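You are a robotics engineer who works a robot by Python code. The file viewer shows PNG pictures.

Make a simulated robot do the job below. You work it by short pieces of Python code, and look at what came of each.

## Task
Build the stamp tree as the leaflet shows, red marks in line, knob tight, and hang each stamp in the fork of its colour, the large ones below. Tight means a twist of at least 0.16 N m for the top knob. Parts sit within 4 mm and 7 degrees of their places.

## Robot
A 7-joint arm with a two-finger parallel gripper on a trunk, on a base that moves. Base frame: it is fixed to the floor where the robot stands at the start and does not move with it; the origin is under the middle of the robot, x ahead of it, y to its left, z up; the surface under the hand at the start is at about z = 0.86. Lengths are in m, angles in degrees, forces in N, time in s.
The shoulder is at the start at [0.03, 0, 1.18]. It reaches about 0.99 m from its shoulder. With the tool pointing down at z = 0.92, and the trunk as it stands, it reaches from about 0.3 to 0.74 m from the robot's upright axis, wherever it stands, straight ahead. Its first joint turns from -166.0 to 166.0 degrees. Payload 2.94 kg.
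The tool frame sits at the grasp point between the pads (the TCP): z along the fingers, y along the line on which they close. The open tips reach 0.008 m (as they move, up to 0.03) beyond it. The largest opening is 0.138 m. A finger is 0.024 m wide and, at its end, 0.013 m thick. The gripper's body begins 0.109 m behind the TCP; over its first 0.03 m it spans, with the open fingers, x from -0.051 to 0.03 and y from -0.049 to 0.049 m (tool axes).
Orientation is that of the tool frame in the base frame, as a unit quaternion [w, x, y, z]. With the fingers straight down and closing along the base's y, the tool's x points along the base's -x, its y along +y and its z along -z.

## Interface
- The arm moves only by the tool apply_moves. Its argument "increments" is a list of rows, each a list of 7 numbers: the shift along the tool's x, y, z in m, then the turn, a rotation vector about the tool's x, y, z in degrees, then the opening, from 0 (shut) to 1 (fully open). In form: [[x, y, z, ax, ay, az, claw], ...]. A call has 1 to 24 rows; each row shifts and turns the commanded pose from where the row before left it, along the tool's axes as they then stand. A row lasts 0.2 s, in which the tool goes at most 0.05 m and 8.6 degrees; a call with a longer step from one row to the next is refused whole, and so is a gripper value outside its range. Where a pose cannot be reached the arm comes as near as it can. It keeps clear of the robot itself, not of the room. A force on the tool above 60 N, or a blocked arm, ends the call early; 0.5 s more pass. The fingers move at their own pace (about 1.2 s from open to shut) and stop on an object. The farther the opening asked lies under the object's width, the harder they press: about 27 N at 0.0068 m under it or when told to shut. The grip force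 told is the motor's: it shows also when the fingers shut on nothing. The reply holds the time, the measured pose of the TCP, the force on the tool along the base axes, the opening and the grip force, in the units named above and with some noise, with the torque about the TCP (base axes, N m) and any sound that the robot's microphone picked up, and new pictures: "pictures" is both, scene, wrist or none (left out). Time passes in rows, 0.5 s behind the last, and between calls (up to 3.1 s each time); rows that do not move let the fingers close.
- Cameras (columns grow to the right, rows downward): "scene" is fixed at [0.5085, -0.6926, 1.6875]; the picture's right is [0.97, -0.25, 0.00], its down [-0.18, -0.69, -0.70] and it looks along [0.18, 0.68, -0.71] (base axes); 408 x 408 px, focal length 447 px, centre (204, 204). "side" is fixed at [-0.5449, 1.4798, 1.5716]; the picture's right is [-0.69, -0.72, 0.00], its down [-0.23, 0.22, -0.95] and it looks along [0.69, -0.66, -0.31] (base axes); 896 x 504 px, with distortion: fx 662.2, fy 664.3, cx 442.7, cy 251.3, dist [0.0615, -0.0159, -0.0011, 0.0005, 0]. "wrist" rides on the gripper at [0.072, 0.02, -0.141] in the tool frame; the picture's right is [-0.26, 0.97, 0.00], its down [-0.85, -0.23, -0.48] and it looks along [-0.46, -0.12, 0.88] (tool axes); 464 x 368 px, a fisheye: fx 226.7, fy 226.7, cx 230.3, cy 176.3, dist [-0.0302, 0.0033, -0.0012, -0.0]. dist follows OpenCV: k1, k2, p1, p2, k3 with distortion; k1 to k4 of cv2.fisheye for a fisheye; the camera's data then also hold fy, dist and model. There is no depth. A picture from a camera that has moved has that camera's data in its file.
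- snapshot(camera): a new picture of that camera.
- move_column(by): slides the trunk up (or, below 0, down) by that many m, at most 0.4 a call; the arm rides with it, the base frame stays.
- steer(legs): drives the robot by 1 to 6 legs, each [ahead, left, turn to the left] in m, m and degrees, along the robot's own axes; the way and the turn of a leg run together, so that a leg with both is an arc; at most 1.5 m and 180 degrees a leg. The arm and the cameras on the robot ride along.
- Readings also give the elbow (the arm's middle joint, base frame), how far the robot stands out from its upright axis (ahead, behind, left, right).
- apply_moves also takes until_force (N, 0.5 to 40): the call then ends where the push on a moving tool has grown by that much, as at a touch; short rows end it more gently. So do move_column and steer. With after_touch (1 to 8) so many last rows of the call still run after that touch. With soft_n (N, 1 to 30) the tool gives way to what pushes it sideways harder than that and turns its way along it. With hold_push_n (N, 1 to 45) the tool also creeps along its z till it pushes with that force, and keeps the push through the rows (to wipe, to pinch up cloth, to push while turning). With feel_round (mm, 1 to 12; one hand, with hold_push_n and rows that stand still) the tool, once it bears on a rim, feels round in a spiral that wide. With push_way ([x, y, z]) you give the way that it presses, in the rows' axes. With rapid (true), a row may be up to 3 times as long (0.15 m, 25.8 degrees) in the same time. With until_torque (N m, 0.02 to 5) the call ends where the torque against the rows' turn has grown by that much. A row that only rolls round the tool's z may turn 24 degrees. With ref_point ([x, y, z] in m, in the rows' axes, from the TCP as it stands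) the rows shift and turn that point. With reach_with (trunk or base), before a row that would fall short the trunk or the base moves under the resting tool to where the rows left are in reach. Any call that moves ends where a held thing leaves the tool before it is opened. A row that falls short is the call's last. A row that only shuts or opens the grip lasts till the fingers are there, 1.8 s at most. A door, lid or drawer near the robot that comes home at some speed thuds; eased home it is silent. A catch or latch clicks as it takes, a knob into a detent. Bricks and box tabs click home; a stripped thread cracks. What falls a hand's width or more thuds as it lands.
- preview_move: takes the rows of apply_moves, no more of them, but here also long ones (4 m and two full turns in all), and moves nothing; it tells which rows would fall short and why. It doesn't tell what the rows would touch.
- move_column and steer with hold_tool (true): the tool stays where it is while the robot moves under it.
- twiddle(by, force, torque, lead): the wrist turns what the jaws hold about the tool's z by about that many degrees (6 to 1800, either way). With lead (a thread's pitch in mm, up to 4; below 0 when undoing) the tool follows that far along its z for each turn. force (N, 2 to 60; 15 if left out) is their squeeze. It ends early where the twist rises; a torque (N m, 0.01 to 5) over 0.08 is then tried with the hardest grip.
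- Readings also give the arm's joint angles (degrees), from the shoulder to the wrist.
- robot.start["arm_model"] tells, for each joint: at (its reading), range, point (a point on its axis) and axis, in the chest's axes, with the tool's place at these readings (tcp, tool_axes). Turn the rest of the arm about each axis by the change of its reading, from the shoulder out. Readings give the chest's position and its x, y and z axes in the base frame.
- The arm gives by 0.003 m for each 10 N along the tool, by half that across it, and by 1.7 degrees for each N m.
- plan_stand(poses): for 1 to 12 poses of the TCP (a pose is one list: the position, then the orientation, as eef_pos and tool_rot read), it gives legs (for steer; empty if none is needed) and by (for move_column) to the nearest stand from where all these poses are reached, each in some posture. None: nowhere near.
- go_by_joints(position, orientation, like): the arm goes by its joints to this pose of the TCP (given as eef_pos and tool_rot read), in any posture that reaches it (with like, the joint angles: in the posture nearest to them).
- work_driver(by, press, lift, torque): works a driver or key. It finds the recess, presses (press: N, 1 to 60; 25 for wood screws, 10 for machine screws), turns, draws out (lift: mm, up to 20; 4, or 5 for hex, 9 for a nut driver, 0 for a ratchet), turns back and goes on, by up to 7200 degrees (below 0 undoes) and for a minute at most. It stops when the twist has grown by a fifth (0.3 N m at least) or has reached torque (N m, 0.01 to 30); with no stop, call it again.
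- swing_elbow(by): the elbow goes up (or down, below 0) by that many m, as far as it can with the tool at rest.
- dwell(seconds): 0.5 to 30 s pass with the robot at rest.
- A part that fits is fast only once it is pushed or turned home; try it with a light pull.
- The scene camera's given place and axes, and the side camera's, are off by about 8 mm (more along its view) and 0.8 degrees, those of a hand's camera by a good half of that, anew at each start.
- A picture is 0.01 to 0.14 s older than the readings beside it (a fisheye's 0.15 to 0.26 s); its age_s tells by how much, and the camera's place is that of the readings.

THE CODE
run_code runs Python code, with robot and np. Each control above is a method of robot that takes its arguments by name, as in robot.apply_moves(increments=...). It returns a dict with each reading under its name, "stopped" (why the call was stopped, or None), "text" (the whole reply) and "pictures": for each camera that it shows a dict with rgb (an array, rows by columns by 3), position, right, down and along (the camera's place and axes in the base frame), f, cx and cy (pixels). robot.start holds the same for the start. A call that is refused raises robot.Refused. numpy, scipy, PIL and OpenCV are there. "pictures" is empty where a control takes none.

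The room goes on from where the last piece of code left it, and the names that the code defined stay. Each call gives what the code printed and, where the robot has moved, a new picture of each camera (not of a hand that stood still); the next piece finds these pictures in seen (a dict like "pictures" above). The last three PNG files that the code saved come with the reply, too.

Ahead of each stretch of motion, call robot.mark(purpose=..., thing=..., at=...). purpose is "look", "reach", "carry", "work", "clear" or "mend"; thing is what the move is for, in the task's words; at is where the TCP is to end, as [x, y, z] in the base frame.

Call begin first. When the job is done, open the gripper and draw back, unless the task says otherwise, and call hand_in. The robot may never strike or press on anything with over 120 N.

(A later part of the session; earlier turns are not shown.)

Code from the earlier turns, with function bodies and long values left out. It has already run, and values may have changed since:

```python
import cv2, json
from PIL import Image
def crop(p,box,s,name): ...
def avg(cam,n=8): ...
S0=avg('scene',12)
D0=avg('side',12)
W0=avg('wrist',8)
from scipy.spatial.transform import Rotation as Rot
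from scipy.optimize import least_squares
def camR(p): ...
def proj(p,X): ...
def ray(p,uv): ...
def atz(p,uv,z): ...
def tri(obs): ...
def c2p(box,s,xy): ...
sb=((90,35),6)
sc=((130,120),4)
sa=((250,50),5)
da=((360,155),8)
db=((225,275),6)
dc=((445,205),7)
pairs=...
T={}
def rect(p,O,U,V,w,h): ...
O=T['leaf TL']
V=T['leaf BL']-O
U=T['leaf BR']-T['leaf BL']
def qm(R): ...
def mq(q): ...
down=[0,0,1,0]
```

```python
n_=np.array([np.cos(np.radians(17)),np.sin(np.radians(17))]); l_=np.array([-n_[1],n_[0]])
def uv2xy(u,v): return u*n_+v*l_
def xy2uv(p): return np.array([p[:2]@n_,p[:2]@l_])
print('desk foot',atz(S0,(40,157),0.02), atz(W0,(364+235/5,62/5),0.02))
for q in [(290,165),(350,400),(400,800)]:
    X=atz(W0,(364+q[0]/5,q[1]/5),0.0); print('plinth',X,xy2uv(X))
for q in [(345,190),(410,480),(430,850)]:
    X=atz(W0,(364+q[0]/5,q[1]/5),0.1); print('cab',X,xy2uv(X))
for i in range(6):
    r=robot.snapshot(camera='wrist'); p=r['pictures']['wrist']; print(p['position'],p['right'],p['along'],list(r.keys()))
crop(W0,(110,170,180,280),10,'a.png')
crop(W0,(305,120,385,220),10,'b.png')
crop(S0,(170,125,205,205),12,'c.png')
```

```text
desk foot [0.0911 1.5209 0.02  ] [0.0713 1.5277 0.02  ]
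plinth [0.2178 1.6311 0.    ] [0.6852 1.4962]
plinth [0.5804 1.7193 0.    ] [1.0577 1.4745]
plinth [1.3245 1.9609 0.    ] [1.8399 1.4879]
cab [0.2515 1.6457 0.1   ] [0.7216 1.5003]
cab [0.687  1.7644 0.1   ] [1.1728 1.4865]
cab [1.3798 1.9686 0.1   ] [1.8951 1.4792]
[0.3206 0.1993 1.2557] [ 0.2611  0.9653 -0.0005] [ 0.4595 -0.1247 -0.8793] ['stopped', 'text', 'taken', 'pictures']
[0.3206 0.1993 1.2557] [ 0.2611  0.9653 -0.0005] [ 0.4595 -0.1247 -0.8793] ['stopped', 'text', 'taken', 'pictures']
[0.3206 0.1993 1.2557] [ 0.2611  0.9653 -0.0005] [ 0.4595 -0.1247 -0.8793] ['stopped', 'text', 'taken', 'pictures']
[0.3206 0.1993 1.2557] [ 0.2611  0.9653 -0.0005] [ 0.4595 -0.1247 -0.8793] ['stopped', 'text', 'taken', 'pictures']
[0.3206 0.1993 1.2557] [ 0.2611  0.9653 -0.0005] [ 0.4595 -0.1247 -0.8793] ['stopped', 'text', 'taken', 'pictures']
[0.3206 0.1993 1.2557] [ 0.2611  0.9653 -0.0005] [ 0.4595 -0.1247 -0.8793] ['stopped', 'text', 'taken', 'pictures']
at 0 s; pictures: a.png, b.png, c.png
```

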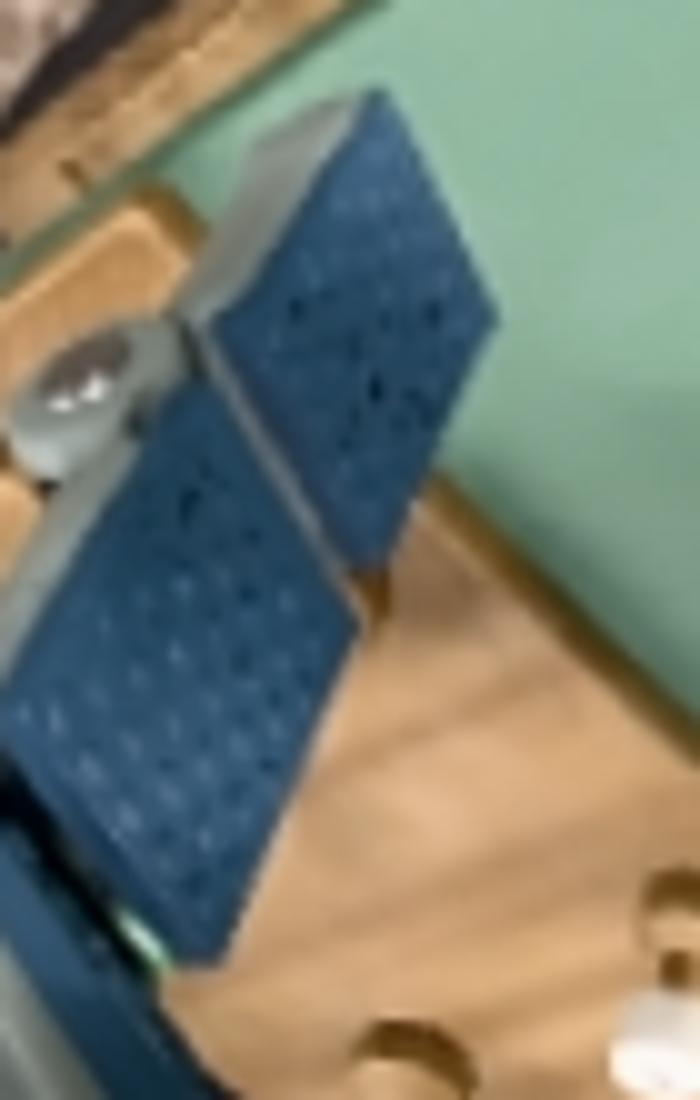

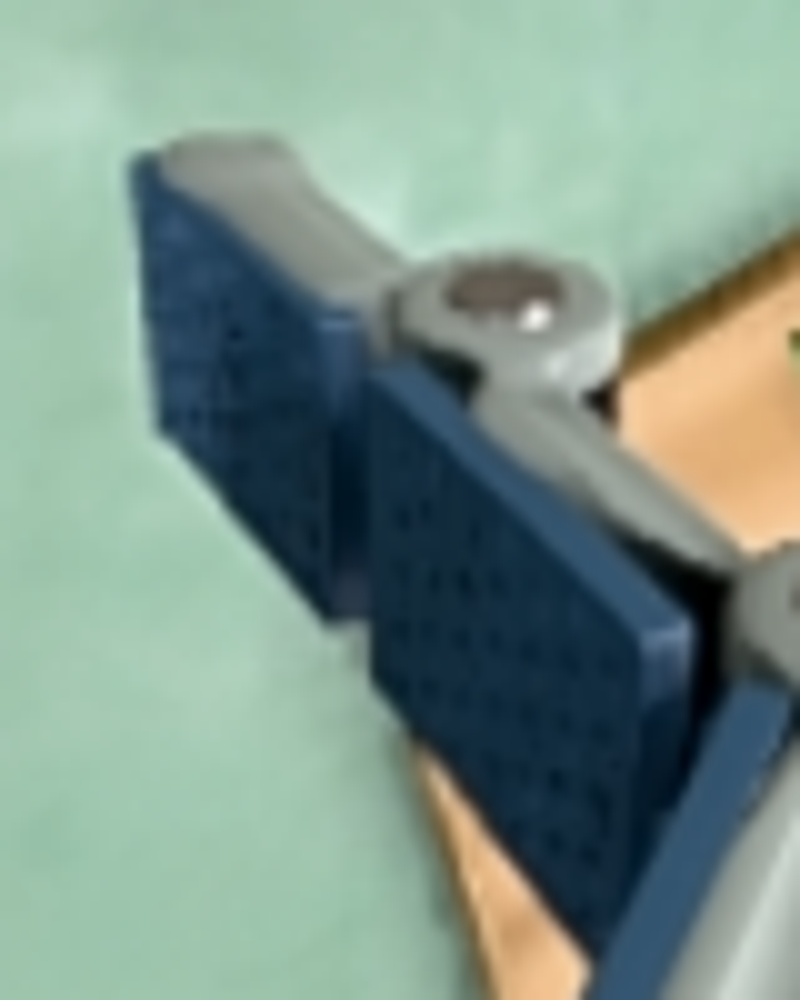

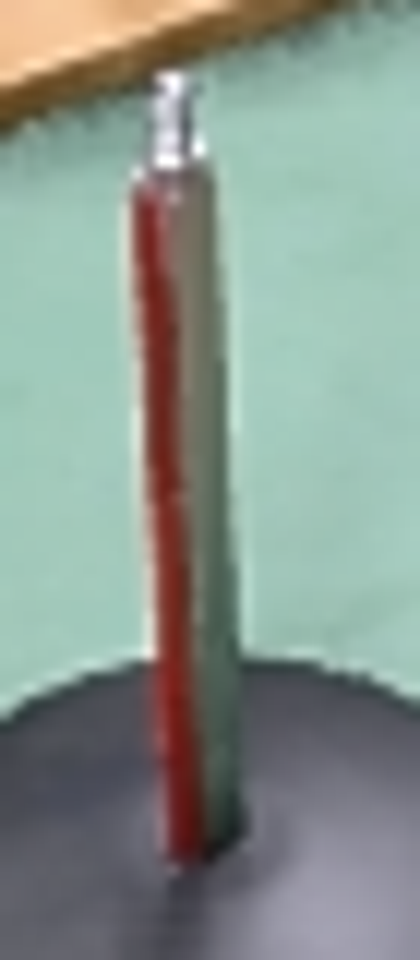

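```python
AM=robot.start['arm_model']
R0=np.array(AM['tool_axes']).T
Rt0=mq([0,0.0001,1,0])
p0=np.array([0.3938,0.1801,1.1136])
CAMR0=R0.T@camR(W0).T   # columns: right,down,along in tool frame
print(CAMR0, R0.T@(W0['position']-p0))
CAMT0=np.array([0.072,0.02,-0.141])
def toolcam(t=CAMT0,R=CAMR0):
    p=dict(W0); p['position']=t; p['right'],p['down'],p['along']=R.T; return p
TC=toolcam()
A_=((110,170),10);B_=((305,120),10)
padpx=[c2p(*A_,(380,88)),c2p(*A_,(497,318)),c2p(*A_,(212,330)),c2p(*A_,(365,570)),c2p(*B_,(128,160)),c2p(*B_,(155,432)),c2p(*B_,(322,318)),c2p(*B_,(328,625))]
for i,q in enumerate(padpx):
    d=ray(TC,q)[0]; y=-0.069 if i<4 else 0.069
    print(CAMT0+d*(y-CAMT0[1])/d[1])
def fk(q):
    Rr=np.eye(3); t=np.zeros(3); pts=[]
    for i in range(7):
        a=np.array(AM['axis'][i]);a=a/np.linalg.norm(a); c=np.array(AM['point'][i])
        Ri=Rot.from_rotvec(a*np.radians(q[i]-AM['at'][i])).as_matrix()
        pts.append(Rr@c+t)
        t=Rr@(c-Ri@c)+t; Rr=Rr@Ri
    return Rr@np.array(AM['tcp'])+t, Rr@R0, pts
def Rz(a): return Rot.from_euler('z',a,degrees=True).as_matrix()
def ori(az,tilt=0):
    # az: the way the hand faces (camera behind, on the az+180 side); tilt: fingers lean toward az
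    return Rz(az)@Rot.from_euler('y',-tilt,degrees=True).as_matrix()@np.diag([-1.,1,-1])
def ik(p,R,base,q0,zc=1.18):
    Rb=Rz(base[2]); pc=Rb.T@(np.array(p)-[base[0],base[1],zc]); Rc=Rb.T@R
    lo,hi=np.array(AM['range']).T
    def f(q):
        P_,R_,_=fk(q); return np.r_[(P_-pc)*1000,Rot.from_matrix(R_@Rc.T).as_rotvec()*300,(q-q0)*0.003]
    s=least_squares(f,np.clip(q0,lo+.1,hi-.1),bounds=(lo,hi)); return s.x.round(1),np.linalg.norm(s.fun[:6]).round(1)
print(ori(0,35))
q0=np.array(AM['at'])
for u,v in [(0.37,0.865),(0.42,0.865),(0.5,0.865)]:
    b=list(uv2xy(u,v))+[-15]
    d=T['white top'][:2]-b[:2]; az=np.degrees(np.arctan2(d[1],d[0]))
    print(b,az,ik(T['white top']+[0,0,-0.005],ori(az,35),b,q0))
for u,v in [(0.125,0.45),(0.125,0.3),(0.125,0.22)]:
    b=list(uv2xy(u,v))+[-15]
    d=T['post top'][:2]-b[:2]; az=np.degrees(np.arctan2(d[1],d[0]))
    print(b,az,ik(T['post top']+[0,0,0.08],ori(az,35),b,q0),ik(T['post top']+[0,0,0.06],ori(az,0),b,q0))
```

```text
[[-0.2612 -0.8488 -0.4596]
 [ 0.9653 -0.2293 -0.1248]
 [ 0.0006 -0.4763  0.8792]] [ 0.0732  0.0192 -0.1421]
[ 0.0064 -0.069   0.0154]
[-0.018  -0.069   0.0162]
[ 0.0079 -0.069  -0.022 ]
[-0.0158 -0.069  -0.0204]
[0.0095 0.069  0.0095]
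[-0.0134  0.069   0.0098]
[ 0.0116  0.069  -0.0258]
[-0.0107  0.069  -0.0249]
[[-0.8192  0.      0.5736]
 [ 0.      1.      0.    ]
 [-0.5736  0.     -0.8192]]
[np.float64(0.10093123512115582), np.float64(0.9353811446554383), -15] -10.901377407635366 (array([-4.3, 59.8,  0. , 67.3, -0.4, 17.9,  0.5]), np.float64(0.0))
[np.float64(0.1487464729193076), np.float64(0.9499997298915751), -15] -12.642154775976532 (array([-1.7, 53.4,  1.1, 80.8, -4.2, 10.9,  3.6]), np.float64(0.0))
[np.float64(0.22525085339635043), np.float64(0.973389466269394), -15] -15.874083892462139 (array([  1.3,  45.3,   0.5,  98.2, -10.1,   1.6,   9.8]), np.float64(0.0))
[np.float64(-0.012029172629852133), np.float64(0.46688360327370804), -15] -26.85153988227929 (array([  5.4,  35.6, -11.4,  72.6,  11.6,  37.7,  -7.8]), np.float64(0.0)) (array([  9.8,  67.3, -26. ,  11. ,  24.7,  97.4,  -2.9]), np.float64(42.8))
[np.float64(0.0318265830785584), np.float64(0.3234378898792527), -15] -17.55130835368534 (array([ -7.7,  20.4, -13.1,  96.6,  10.2,  28.7,  -8. ]), np.float64(0.0)) (array([ -2. ,  47.7, -11.3,  46.5,   8.3,  86.4,  -3.6]), np.float64(0.0))
[np.float64(0.05521631945637734), np.float64(0.2469335094022099), -15] -11.523360083764922 (array([-15.9,  14.2, -14.2, 105.4,   8.2,  26. ,  -6.5]), np.float64(0.0)) (array([-10.3,  38.2, -12. ,  63.4,   7.5,  79.1,  -4.1]), np.float64(0.0))
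at 0 s; pictures: none, as the robot has not moved
```

```python
LOG=[]; last=robot.start
def show(r):
    print('t',r['t'],'pos',r['eef_pos'],'F',r['ft_force'],'T',r['ft_torque'],'open',r['opening'],'gf',r['grasp_force'],'stop',r['stopped'])
    print('  q',r['joint angles'],'base',r['robot x, y, heading'],'chest z',r['chest position'][2])
    ex=[l for l in r['text'].split('\n') if l.split(':')[0] not in ('t','eef_pos','tool_rot','ft_force','ft_torque','opening','grasp_force','joint angles','elbow','trunk travel left (down, up)','robot x, y, heading','stands out','chest position','chest axes')]
    if ex: print('  >>',ex)
def rec(r,quiet=False):
    global last
    last=r
    w=robot.snapshot(camera='wrist')['pictures']['wrist']
    LOG.append(dict(r={k:v for k,v in r.items() if k!='pictures'},w=w))
    if not quiet: print('#%d'%(len(LOG)-1),end=' '); show(r)
    return r
LOG.append(dict(r={k:v for k,v in robot.start.items() if k!='pictures'},w=W0))
def legs_for(wps,cur=None):
    x,y,h=cur if cur is not None else last['robot x, y, heading']; legs=[]
    for wp in wps:
        h2=wp[2] if len(wp)>2 and wp[2] is not None else h
        th=h2-h; d=np.array([wp[0]-x,wp[1]-y,0])
        b=Rz(-(h+th/2))@d/np.sinc(np.radians(th/2)/np.pi)
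        legs.append([float(b[0]),float(b[1]),float(th)]); x,y,h=wp[0],wp[1],h2
    return legs
wps=[list(uv2xy(0.10,0.70))+[-30],list(uv2xy(0.37,0.89))]
L=legs_for(wps); print(wps,L)
robot.mark(purpose='reach',thing='white sleeve',at=[0.53,0.92,1.11])
r=rec(robot.steer(legs=L)); print(xy2uv(np.array(r['robot x, y, heading'])))
```

```text
[[np.float64(-0.10902971770961217), np.float64(0.6986504996463985), -30], [np.float64(0.09362194250308736), np.float64(0.9592887635545142)]] [[-0.2901289892290499, 0.6543073677640534, -29.8], [0.04518235390923215, 0.3270451878490508, 0.0]]
#1 t 9.2 pos [0.5276, 0.9355, 1.1131] F [0.1, 0.5, 0.3] T [-0.01, -0.01, 0.01] open 0.1378 gf 0.0 stop None
  q [-38.6, 8.4, -13.2, 111.8, 2.2, 60.0, 24.4] base [0.0939, 0.9713, -29.3] chest z 1.18
[0.3738 0.9014]
at 9 s; pictures: scene, wrist, side
```

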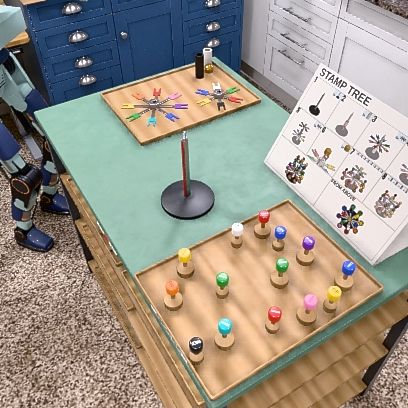

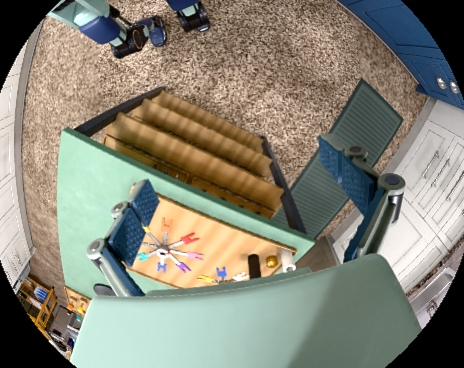

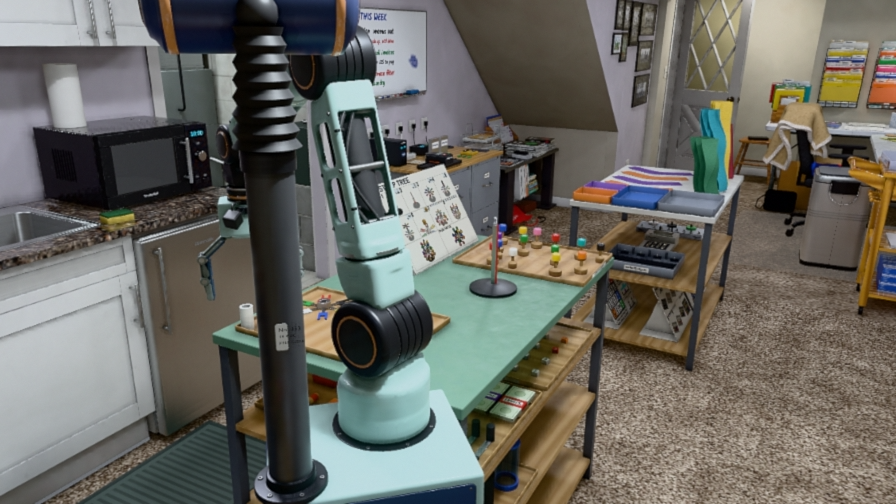

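```python
from scipy.spatial.transform import Slerp
from scipy.interpolate import PchipInterpolator
def campose_tool(w):
    Rc=camR(w).T; U_,_,Vt=np.linalg.svd(Rc@CAMR0.T); R=U_@Vt
    return w['position']-R@CAMT0, R
def here(): return campose_tool(LOG[-1]['w'])
for e in LOG:
    p,R=campose_tool(e['w']); print(R.T@(np.array(e['r']['eef_pos'])-p), Rot.from_matrix(R.T@mq(e['r']['tool_rot'])).as_rotvec(degrees=True))
cmd=dict(p=None,R=None,g=1.0)
def sync():
    cmd['p'],cmd['R']=here()
sync()
def plan(wps,v=0.04,w=7.5,ease=True,round_=0.0):
    # wps: list of (p,R,g); None keeps the value. Returns poses per row.
    P_=[cmd['p']];Rs=[cmd['R']];G=[cmd['g']]
    for p,R,g in wps:
        P_.append(P_[-1] if p is None else np.array(p,float)); Rs.append(Rs[-1] if R is None else R); G.append(G[-1] if g is None else g)
    P_=np.array(P_); s=[0]
    for i in range(1,len(P_)):
        s.append(s[-1]+max(np.linalg.norm(P_[i]-P_[i-1])/v, np.degrees(Rot.from_matrix(Rs[i-1].T@Rs[i]).magnitude())/w,0.05))
    s=np.array(s); ss=np.linspace(0,s[-1],600)
    Pd=np.stack([np.interp(ss,s,P_[:,k]) for k in range(3)],1)
    if round_>0 and len(P_)>2:
        k=max(1,int(round_/v/(s[-1]/599)))
        k=min(k,250)
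        ext=np.r_[2*Pd[0]-Pd[k:0:-1],Pd,2*Pd[-1]-Pd[-2:-k-2:-1]]
        ker=np.ones(2*k+1)/(2*k+1); Pd=np.stack([np.convolve(ext[:,j],ker,'valid') for j in range(3)],1)
    if ease and s[-1]>1.5:
        n=int(np.ceil(s[-1]+1.0)); wt=np.ones(n); wt[0]=0.55; wt[-1]=0.45
    else:
        n=int(np.ceil(s[-1]-1e-9)); wt=np.ones(n)
    t=np.minimum(np.cumsum(wt)/wt.sum()*s[-1],s[-1])
    sl=Slerp(s,Rot.from_matrix(Rs))
    return [(np.array([np.interp(x,ss,Pd[:,k]) for k in range(3)]),sl(x).as_matrix(),float(np.interp(x,s,G))) for x in t]
def rows_of(poses,p=None,R=None):
    p=cmd['p'] if p is None else p; R=cmd['R'] if R is None else R; rows=[]
    for p2,R2,g in poses:
        rows.append([float(x) for x in np.r_[R.T@(p2-p),Rot.from_matrix(R.T@R2).as_rotvec(degrees=True),np.clip(g,0,1)]]); p,R=p2,R2
    return rows
def prev(wps,**k):
    rows=rows_of(plan(wps,**k)); print(len(rows),'rows'); print(robot.preview_move(increments=rows[:24])['text'])
def run(poses,quiet=False,**kw):
    for i in range(0,len(poses),24):
        ch=poses[i:i+24]
        r=robot.apply_moves(increments=rows_of(ch),**kw)
        cmd['p'],cmd['R'],cmd['g']=ch[-1]
        rec(r,quiet)
        p,R=here()
        if not quiet: print('  cam-derived',p,'err mm',((p-cmd['p'])*1000).round(1),'deg',Rot.from_matrix(R@cmd['R'].T).as_rotvec(degrees=True).round(2))
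        if r['stopped']: 
            sync(); break
    return r
def go(wps,v=0.04,w=7.5,ease=True,round_=0.0,quiet=False,**kw):
    return run(plan(wps,v,w,ease,round_),quiet,**kw)
Rg=ori(-14,35); wt=T['white top']
pg=np.array([wt[0],wt[1],0.918])-Rg[:,2]*0.021
prev([(pg-Rg[:,2]*0.06+[0,0,0.05],Rg,0.45),(pg,Rg,0.45)])
robot.mark(purpose='reach',thing='white sleeve',at=list(pg))
pA=pg-Rg[:,2]*0.07+[0,0,0.04]
go([(pA,Rg,0.45)])
crop(LOG[-1]['w'],(0,0,464,368),3,'a.png')
```

```text
[-0.0012  0.0008  0.0011] [ 0.0057 -0.0057  0.1203]
[-0.0009  0.0008  0.0021] [ 0.0513 -0.0333 -0.0462]
13 rows
every row is in reach
#2 t 11.9 pos [0.848, 0.7938, 1.0298] F [-0.4, -0.3, -0.9] T [0.0, -0.04, -0.03] open 0.0624 gf 0.1 stop None
  q [-20.2, 44.4, -4.7, 78.5, 5.4, 22.3, -2.0] base [0.0937, 0.9711, -29.3] chest z 1.1802
  >> ["joints allow a turn about the tool's z of: [210.0, -220.0]"]
  cam-derived [0.8481 0.7936 1.0309] err mm [-1.5 -0.4 -1.6] deg [ 0.22 -0.02  0.03]
at 12 s; pictures: scene, wrist, side, a.png
```

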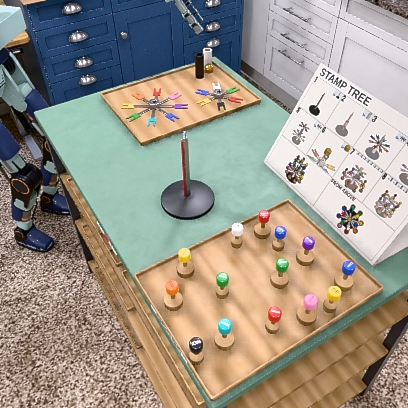

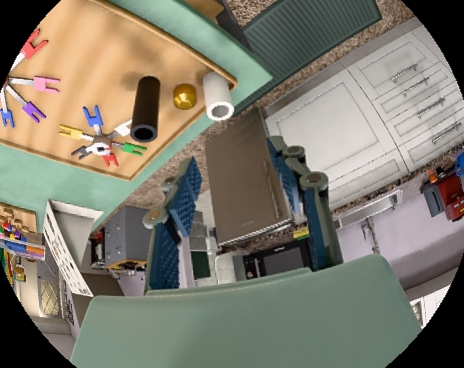

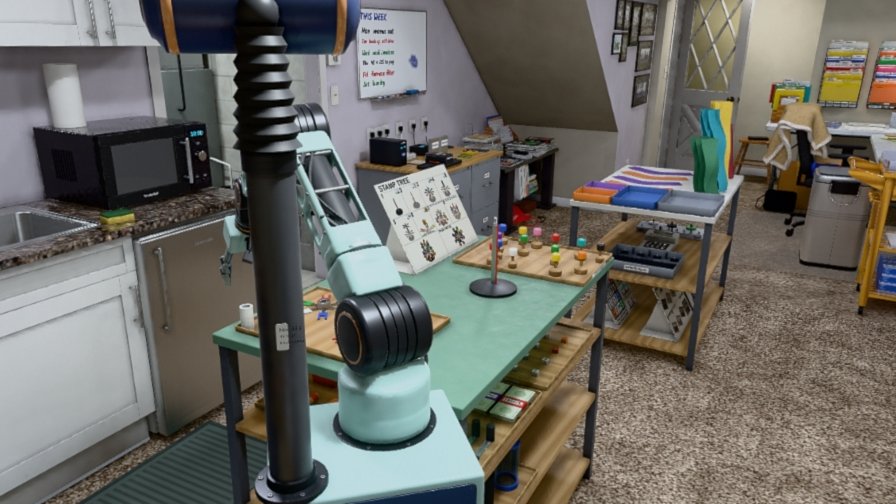

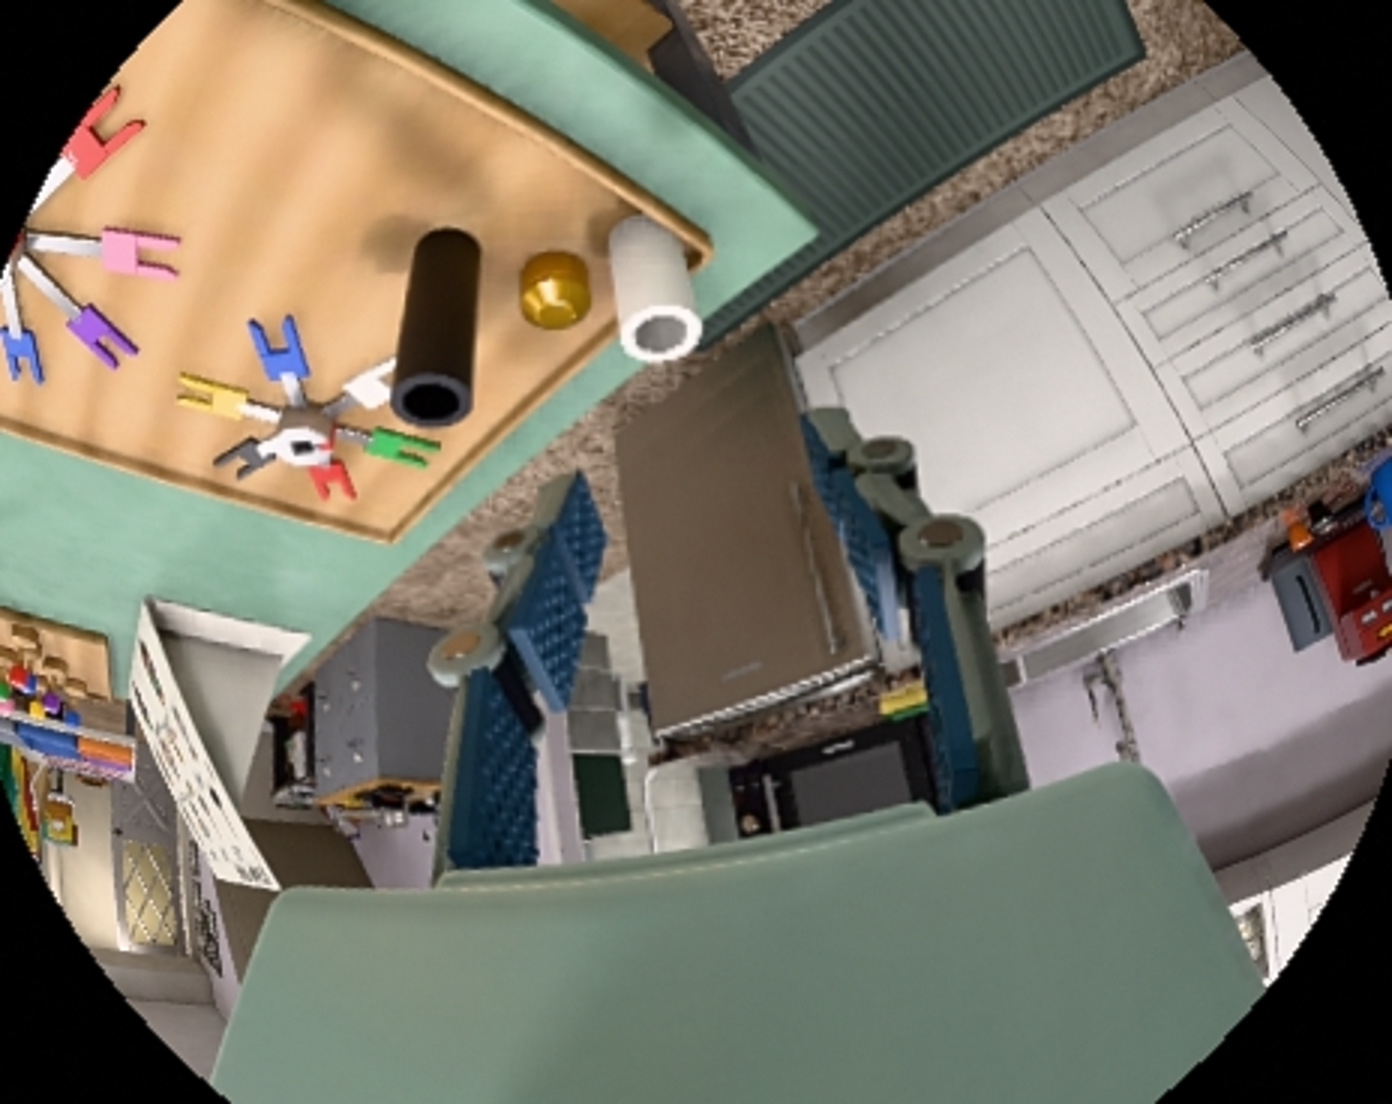

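```python
def avgw(n=4):
    p=avg('wrist',n); LOG[-1]['w']=p; return p
W2=avgw(6); W1=LOG[1]['w']
crop(W2,(120,55,280,165),8,'a.png')
crop(W2,(0,20,160,190),7,'b.png')
crop(W1,(120,200,320,295),7,'c.png')
```

```text
at 12 s; pictures: a.png, b.png, c.png
```

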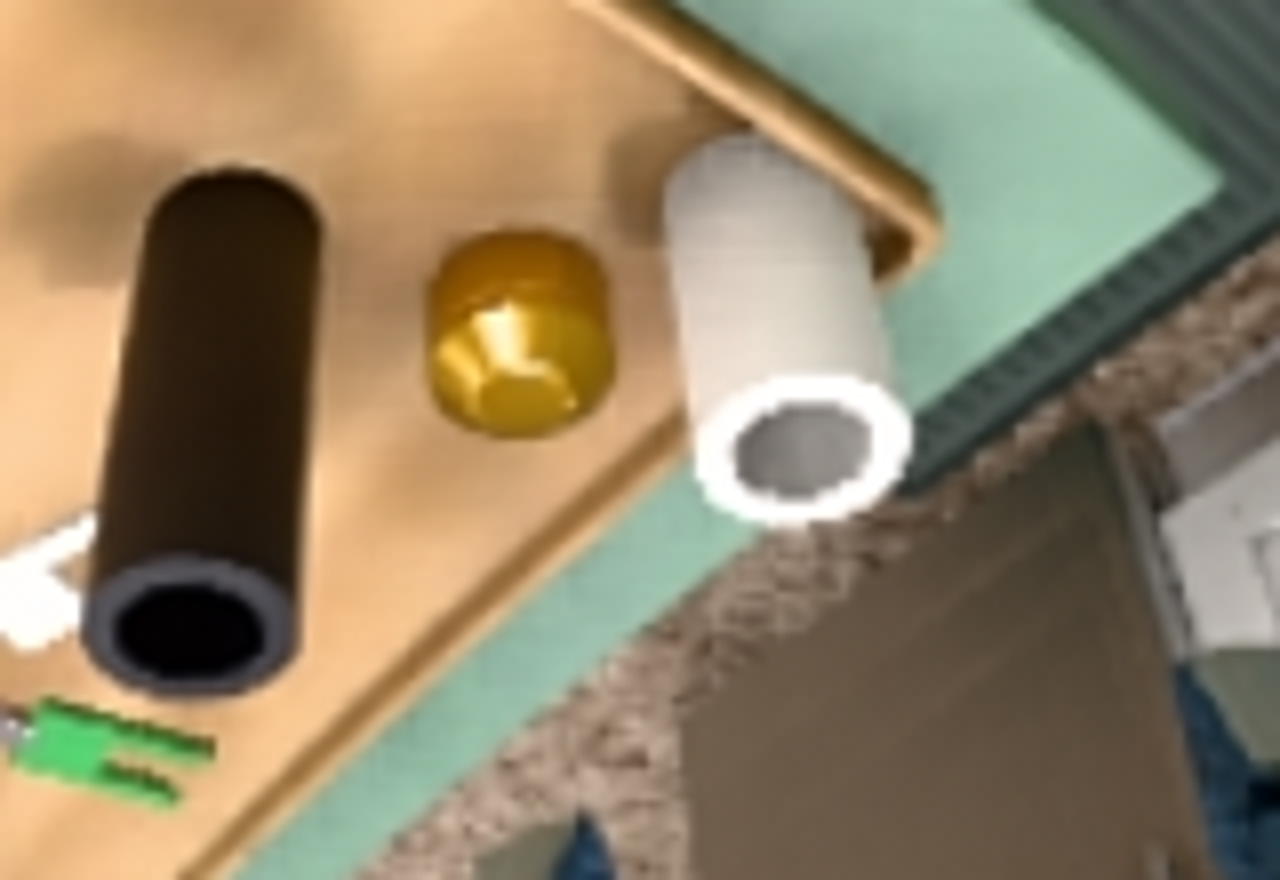

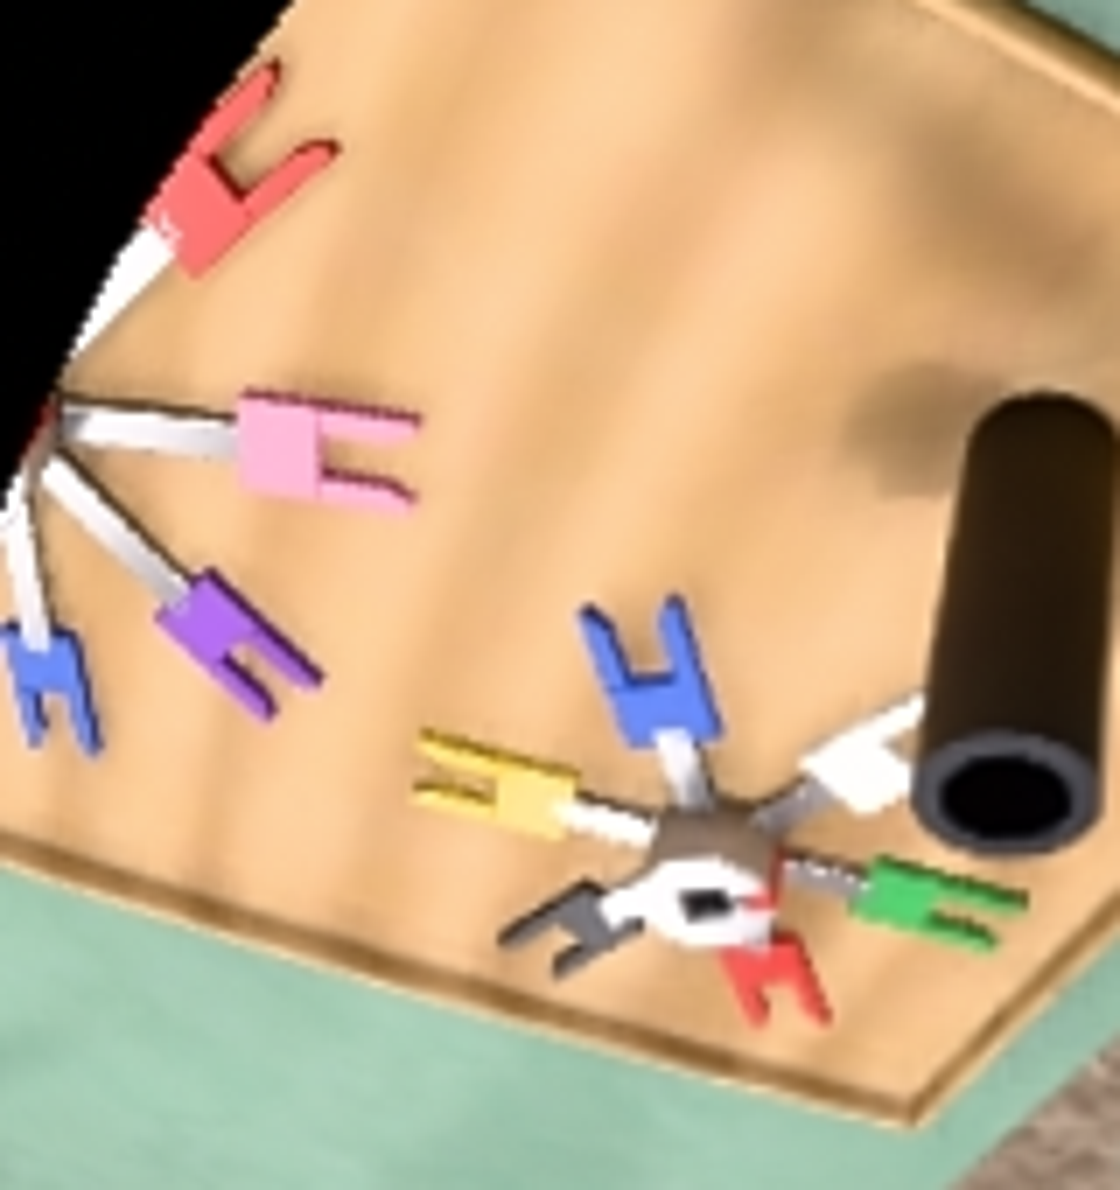

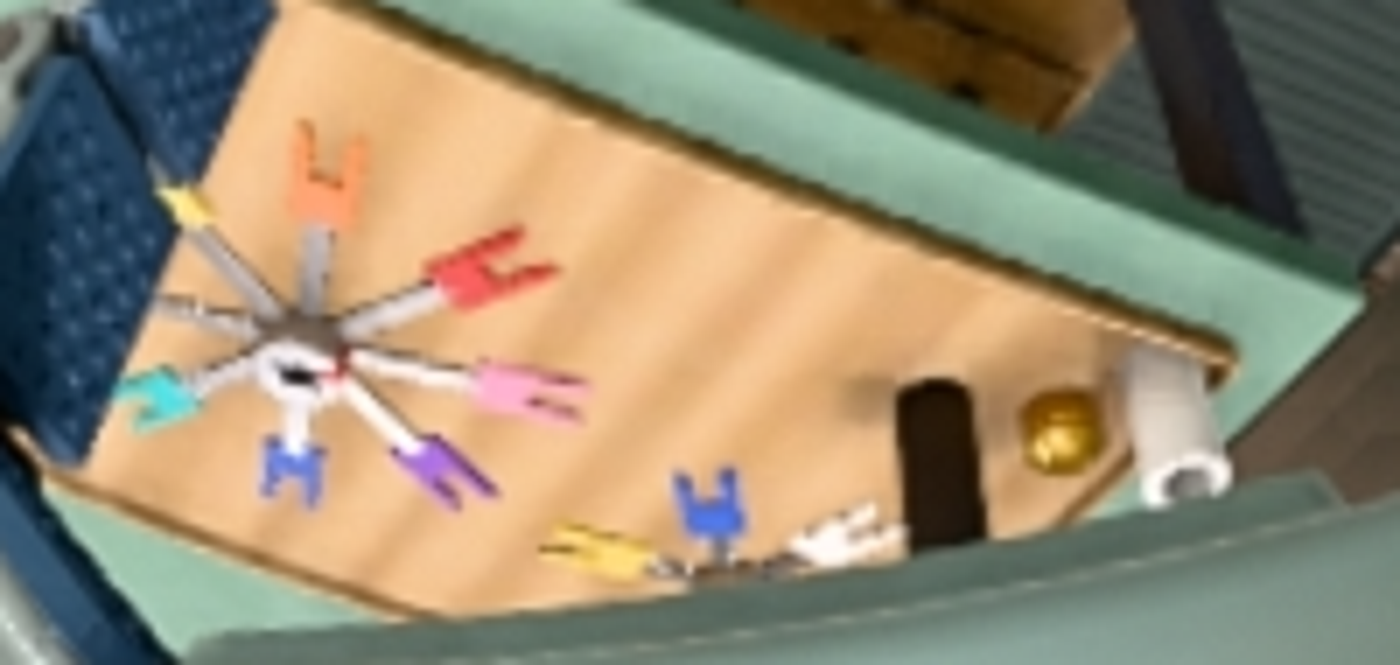

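```python
def sheet(items,name,s=10,h=20,cols=4):
    # items: (pic,(u,v)); tiles of 2h px, centred, with a cross at the given point
    tiles=[]
    for p,uv in items:
        rgb=p['rgb']; M=np.array([[s,0,h*s-uv[0]*s],[0,s,h*s-uv[1]*s]],float)
        t=cv2.warpAffine(rgb,M,(2*h*s,2*h*s),flags=cv2.INTER_CUBIC).copy()
        c=h*s
        for a,b in [((c-14,c),(c-5,c)),((c+5,c),(c+14,c)),((c,c-14),(c,c-5)),((c,c+5),(c,c+14))]: cv2.line(t,a,b,(255,0,255),1)
        cv2.putText(t,str(len(tiles)),(4,16),0,0.55,(255,255,0),2); cv2.rectangle(t,(0,0),(2*c-1,2*c-1),(0,0,0),1)
        tiles.append(t)
    while len(tiles)%cols: tiles.append(np.zeros_like(tiles[0]))
    Image.fromarray(np.vstack([np.hstack(tiles[i:i+cols]) for i in range(0,len(tiles),cols)])).save(name)
items=[(W0,(416,24)),(W1,(62,129)),(S0,(34,111)),(D0,(463,410)),(S0,(214,57)),(D0,(213,333)),(W0,(434,114)),(S0,(213,62)),(D0,(235,327)),(W1,(362,77)),(W1,(403,119)),(W2,(381,18)),
(W2,(193,157)),(W2,(201,178)),(W2,(268,138)),(W2,(280,180)),(W2,(48,199)),(W0,(125,188)),(W0,(68,234)),(W2,(35,211))]
sheet(items,'a.png',s=10,h=12,cols=5)
crop(W2,(130,125,340,300),6,'b.png')
crop(W0,(195,195,275,290),12,'c.png')
```

```text
at 12 s; pictures: a.png, b.png, c.png
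```

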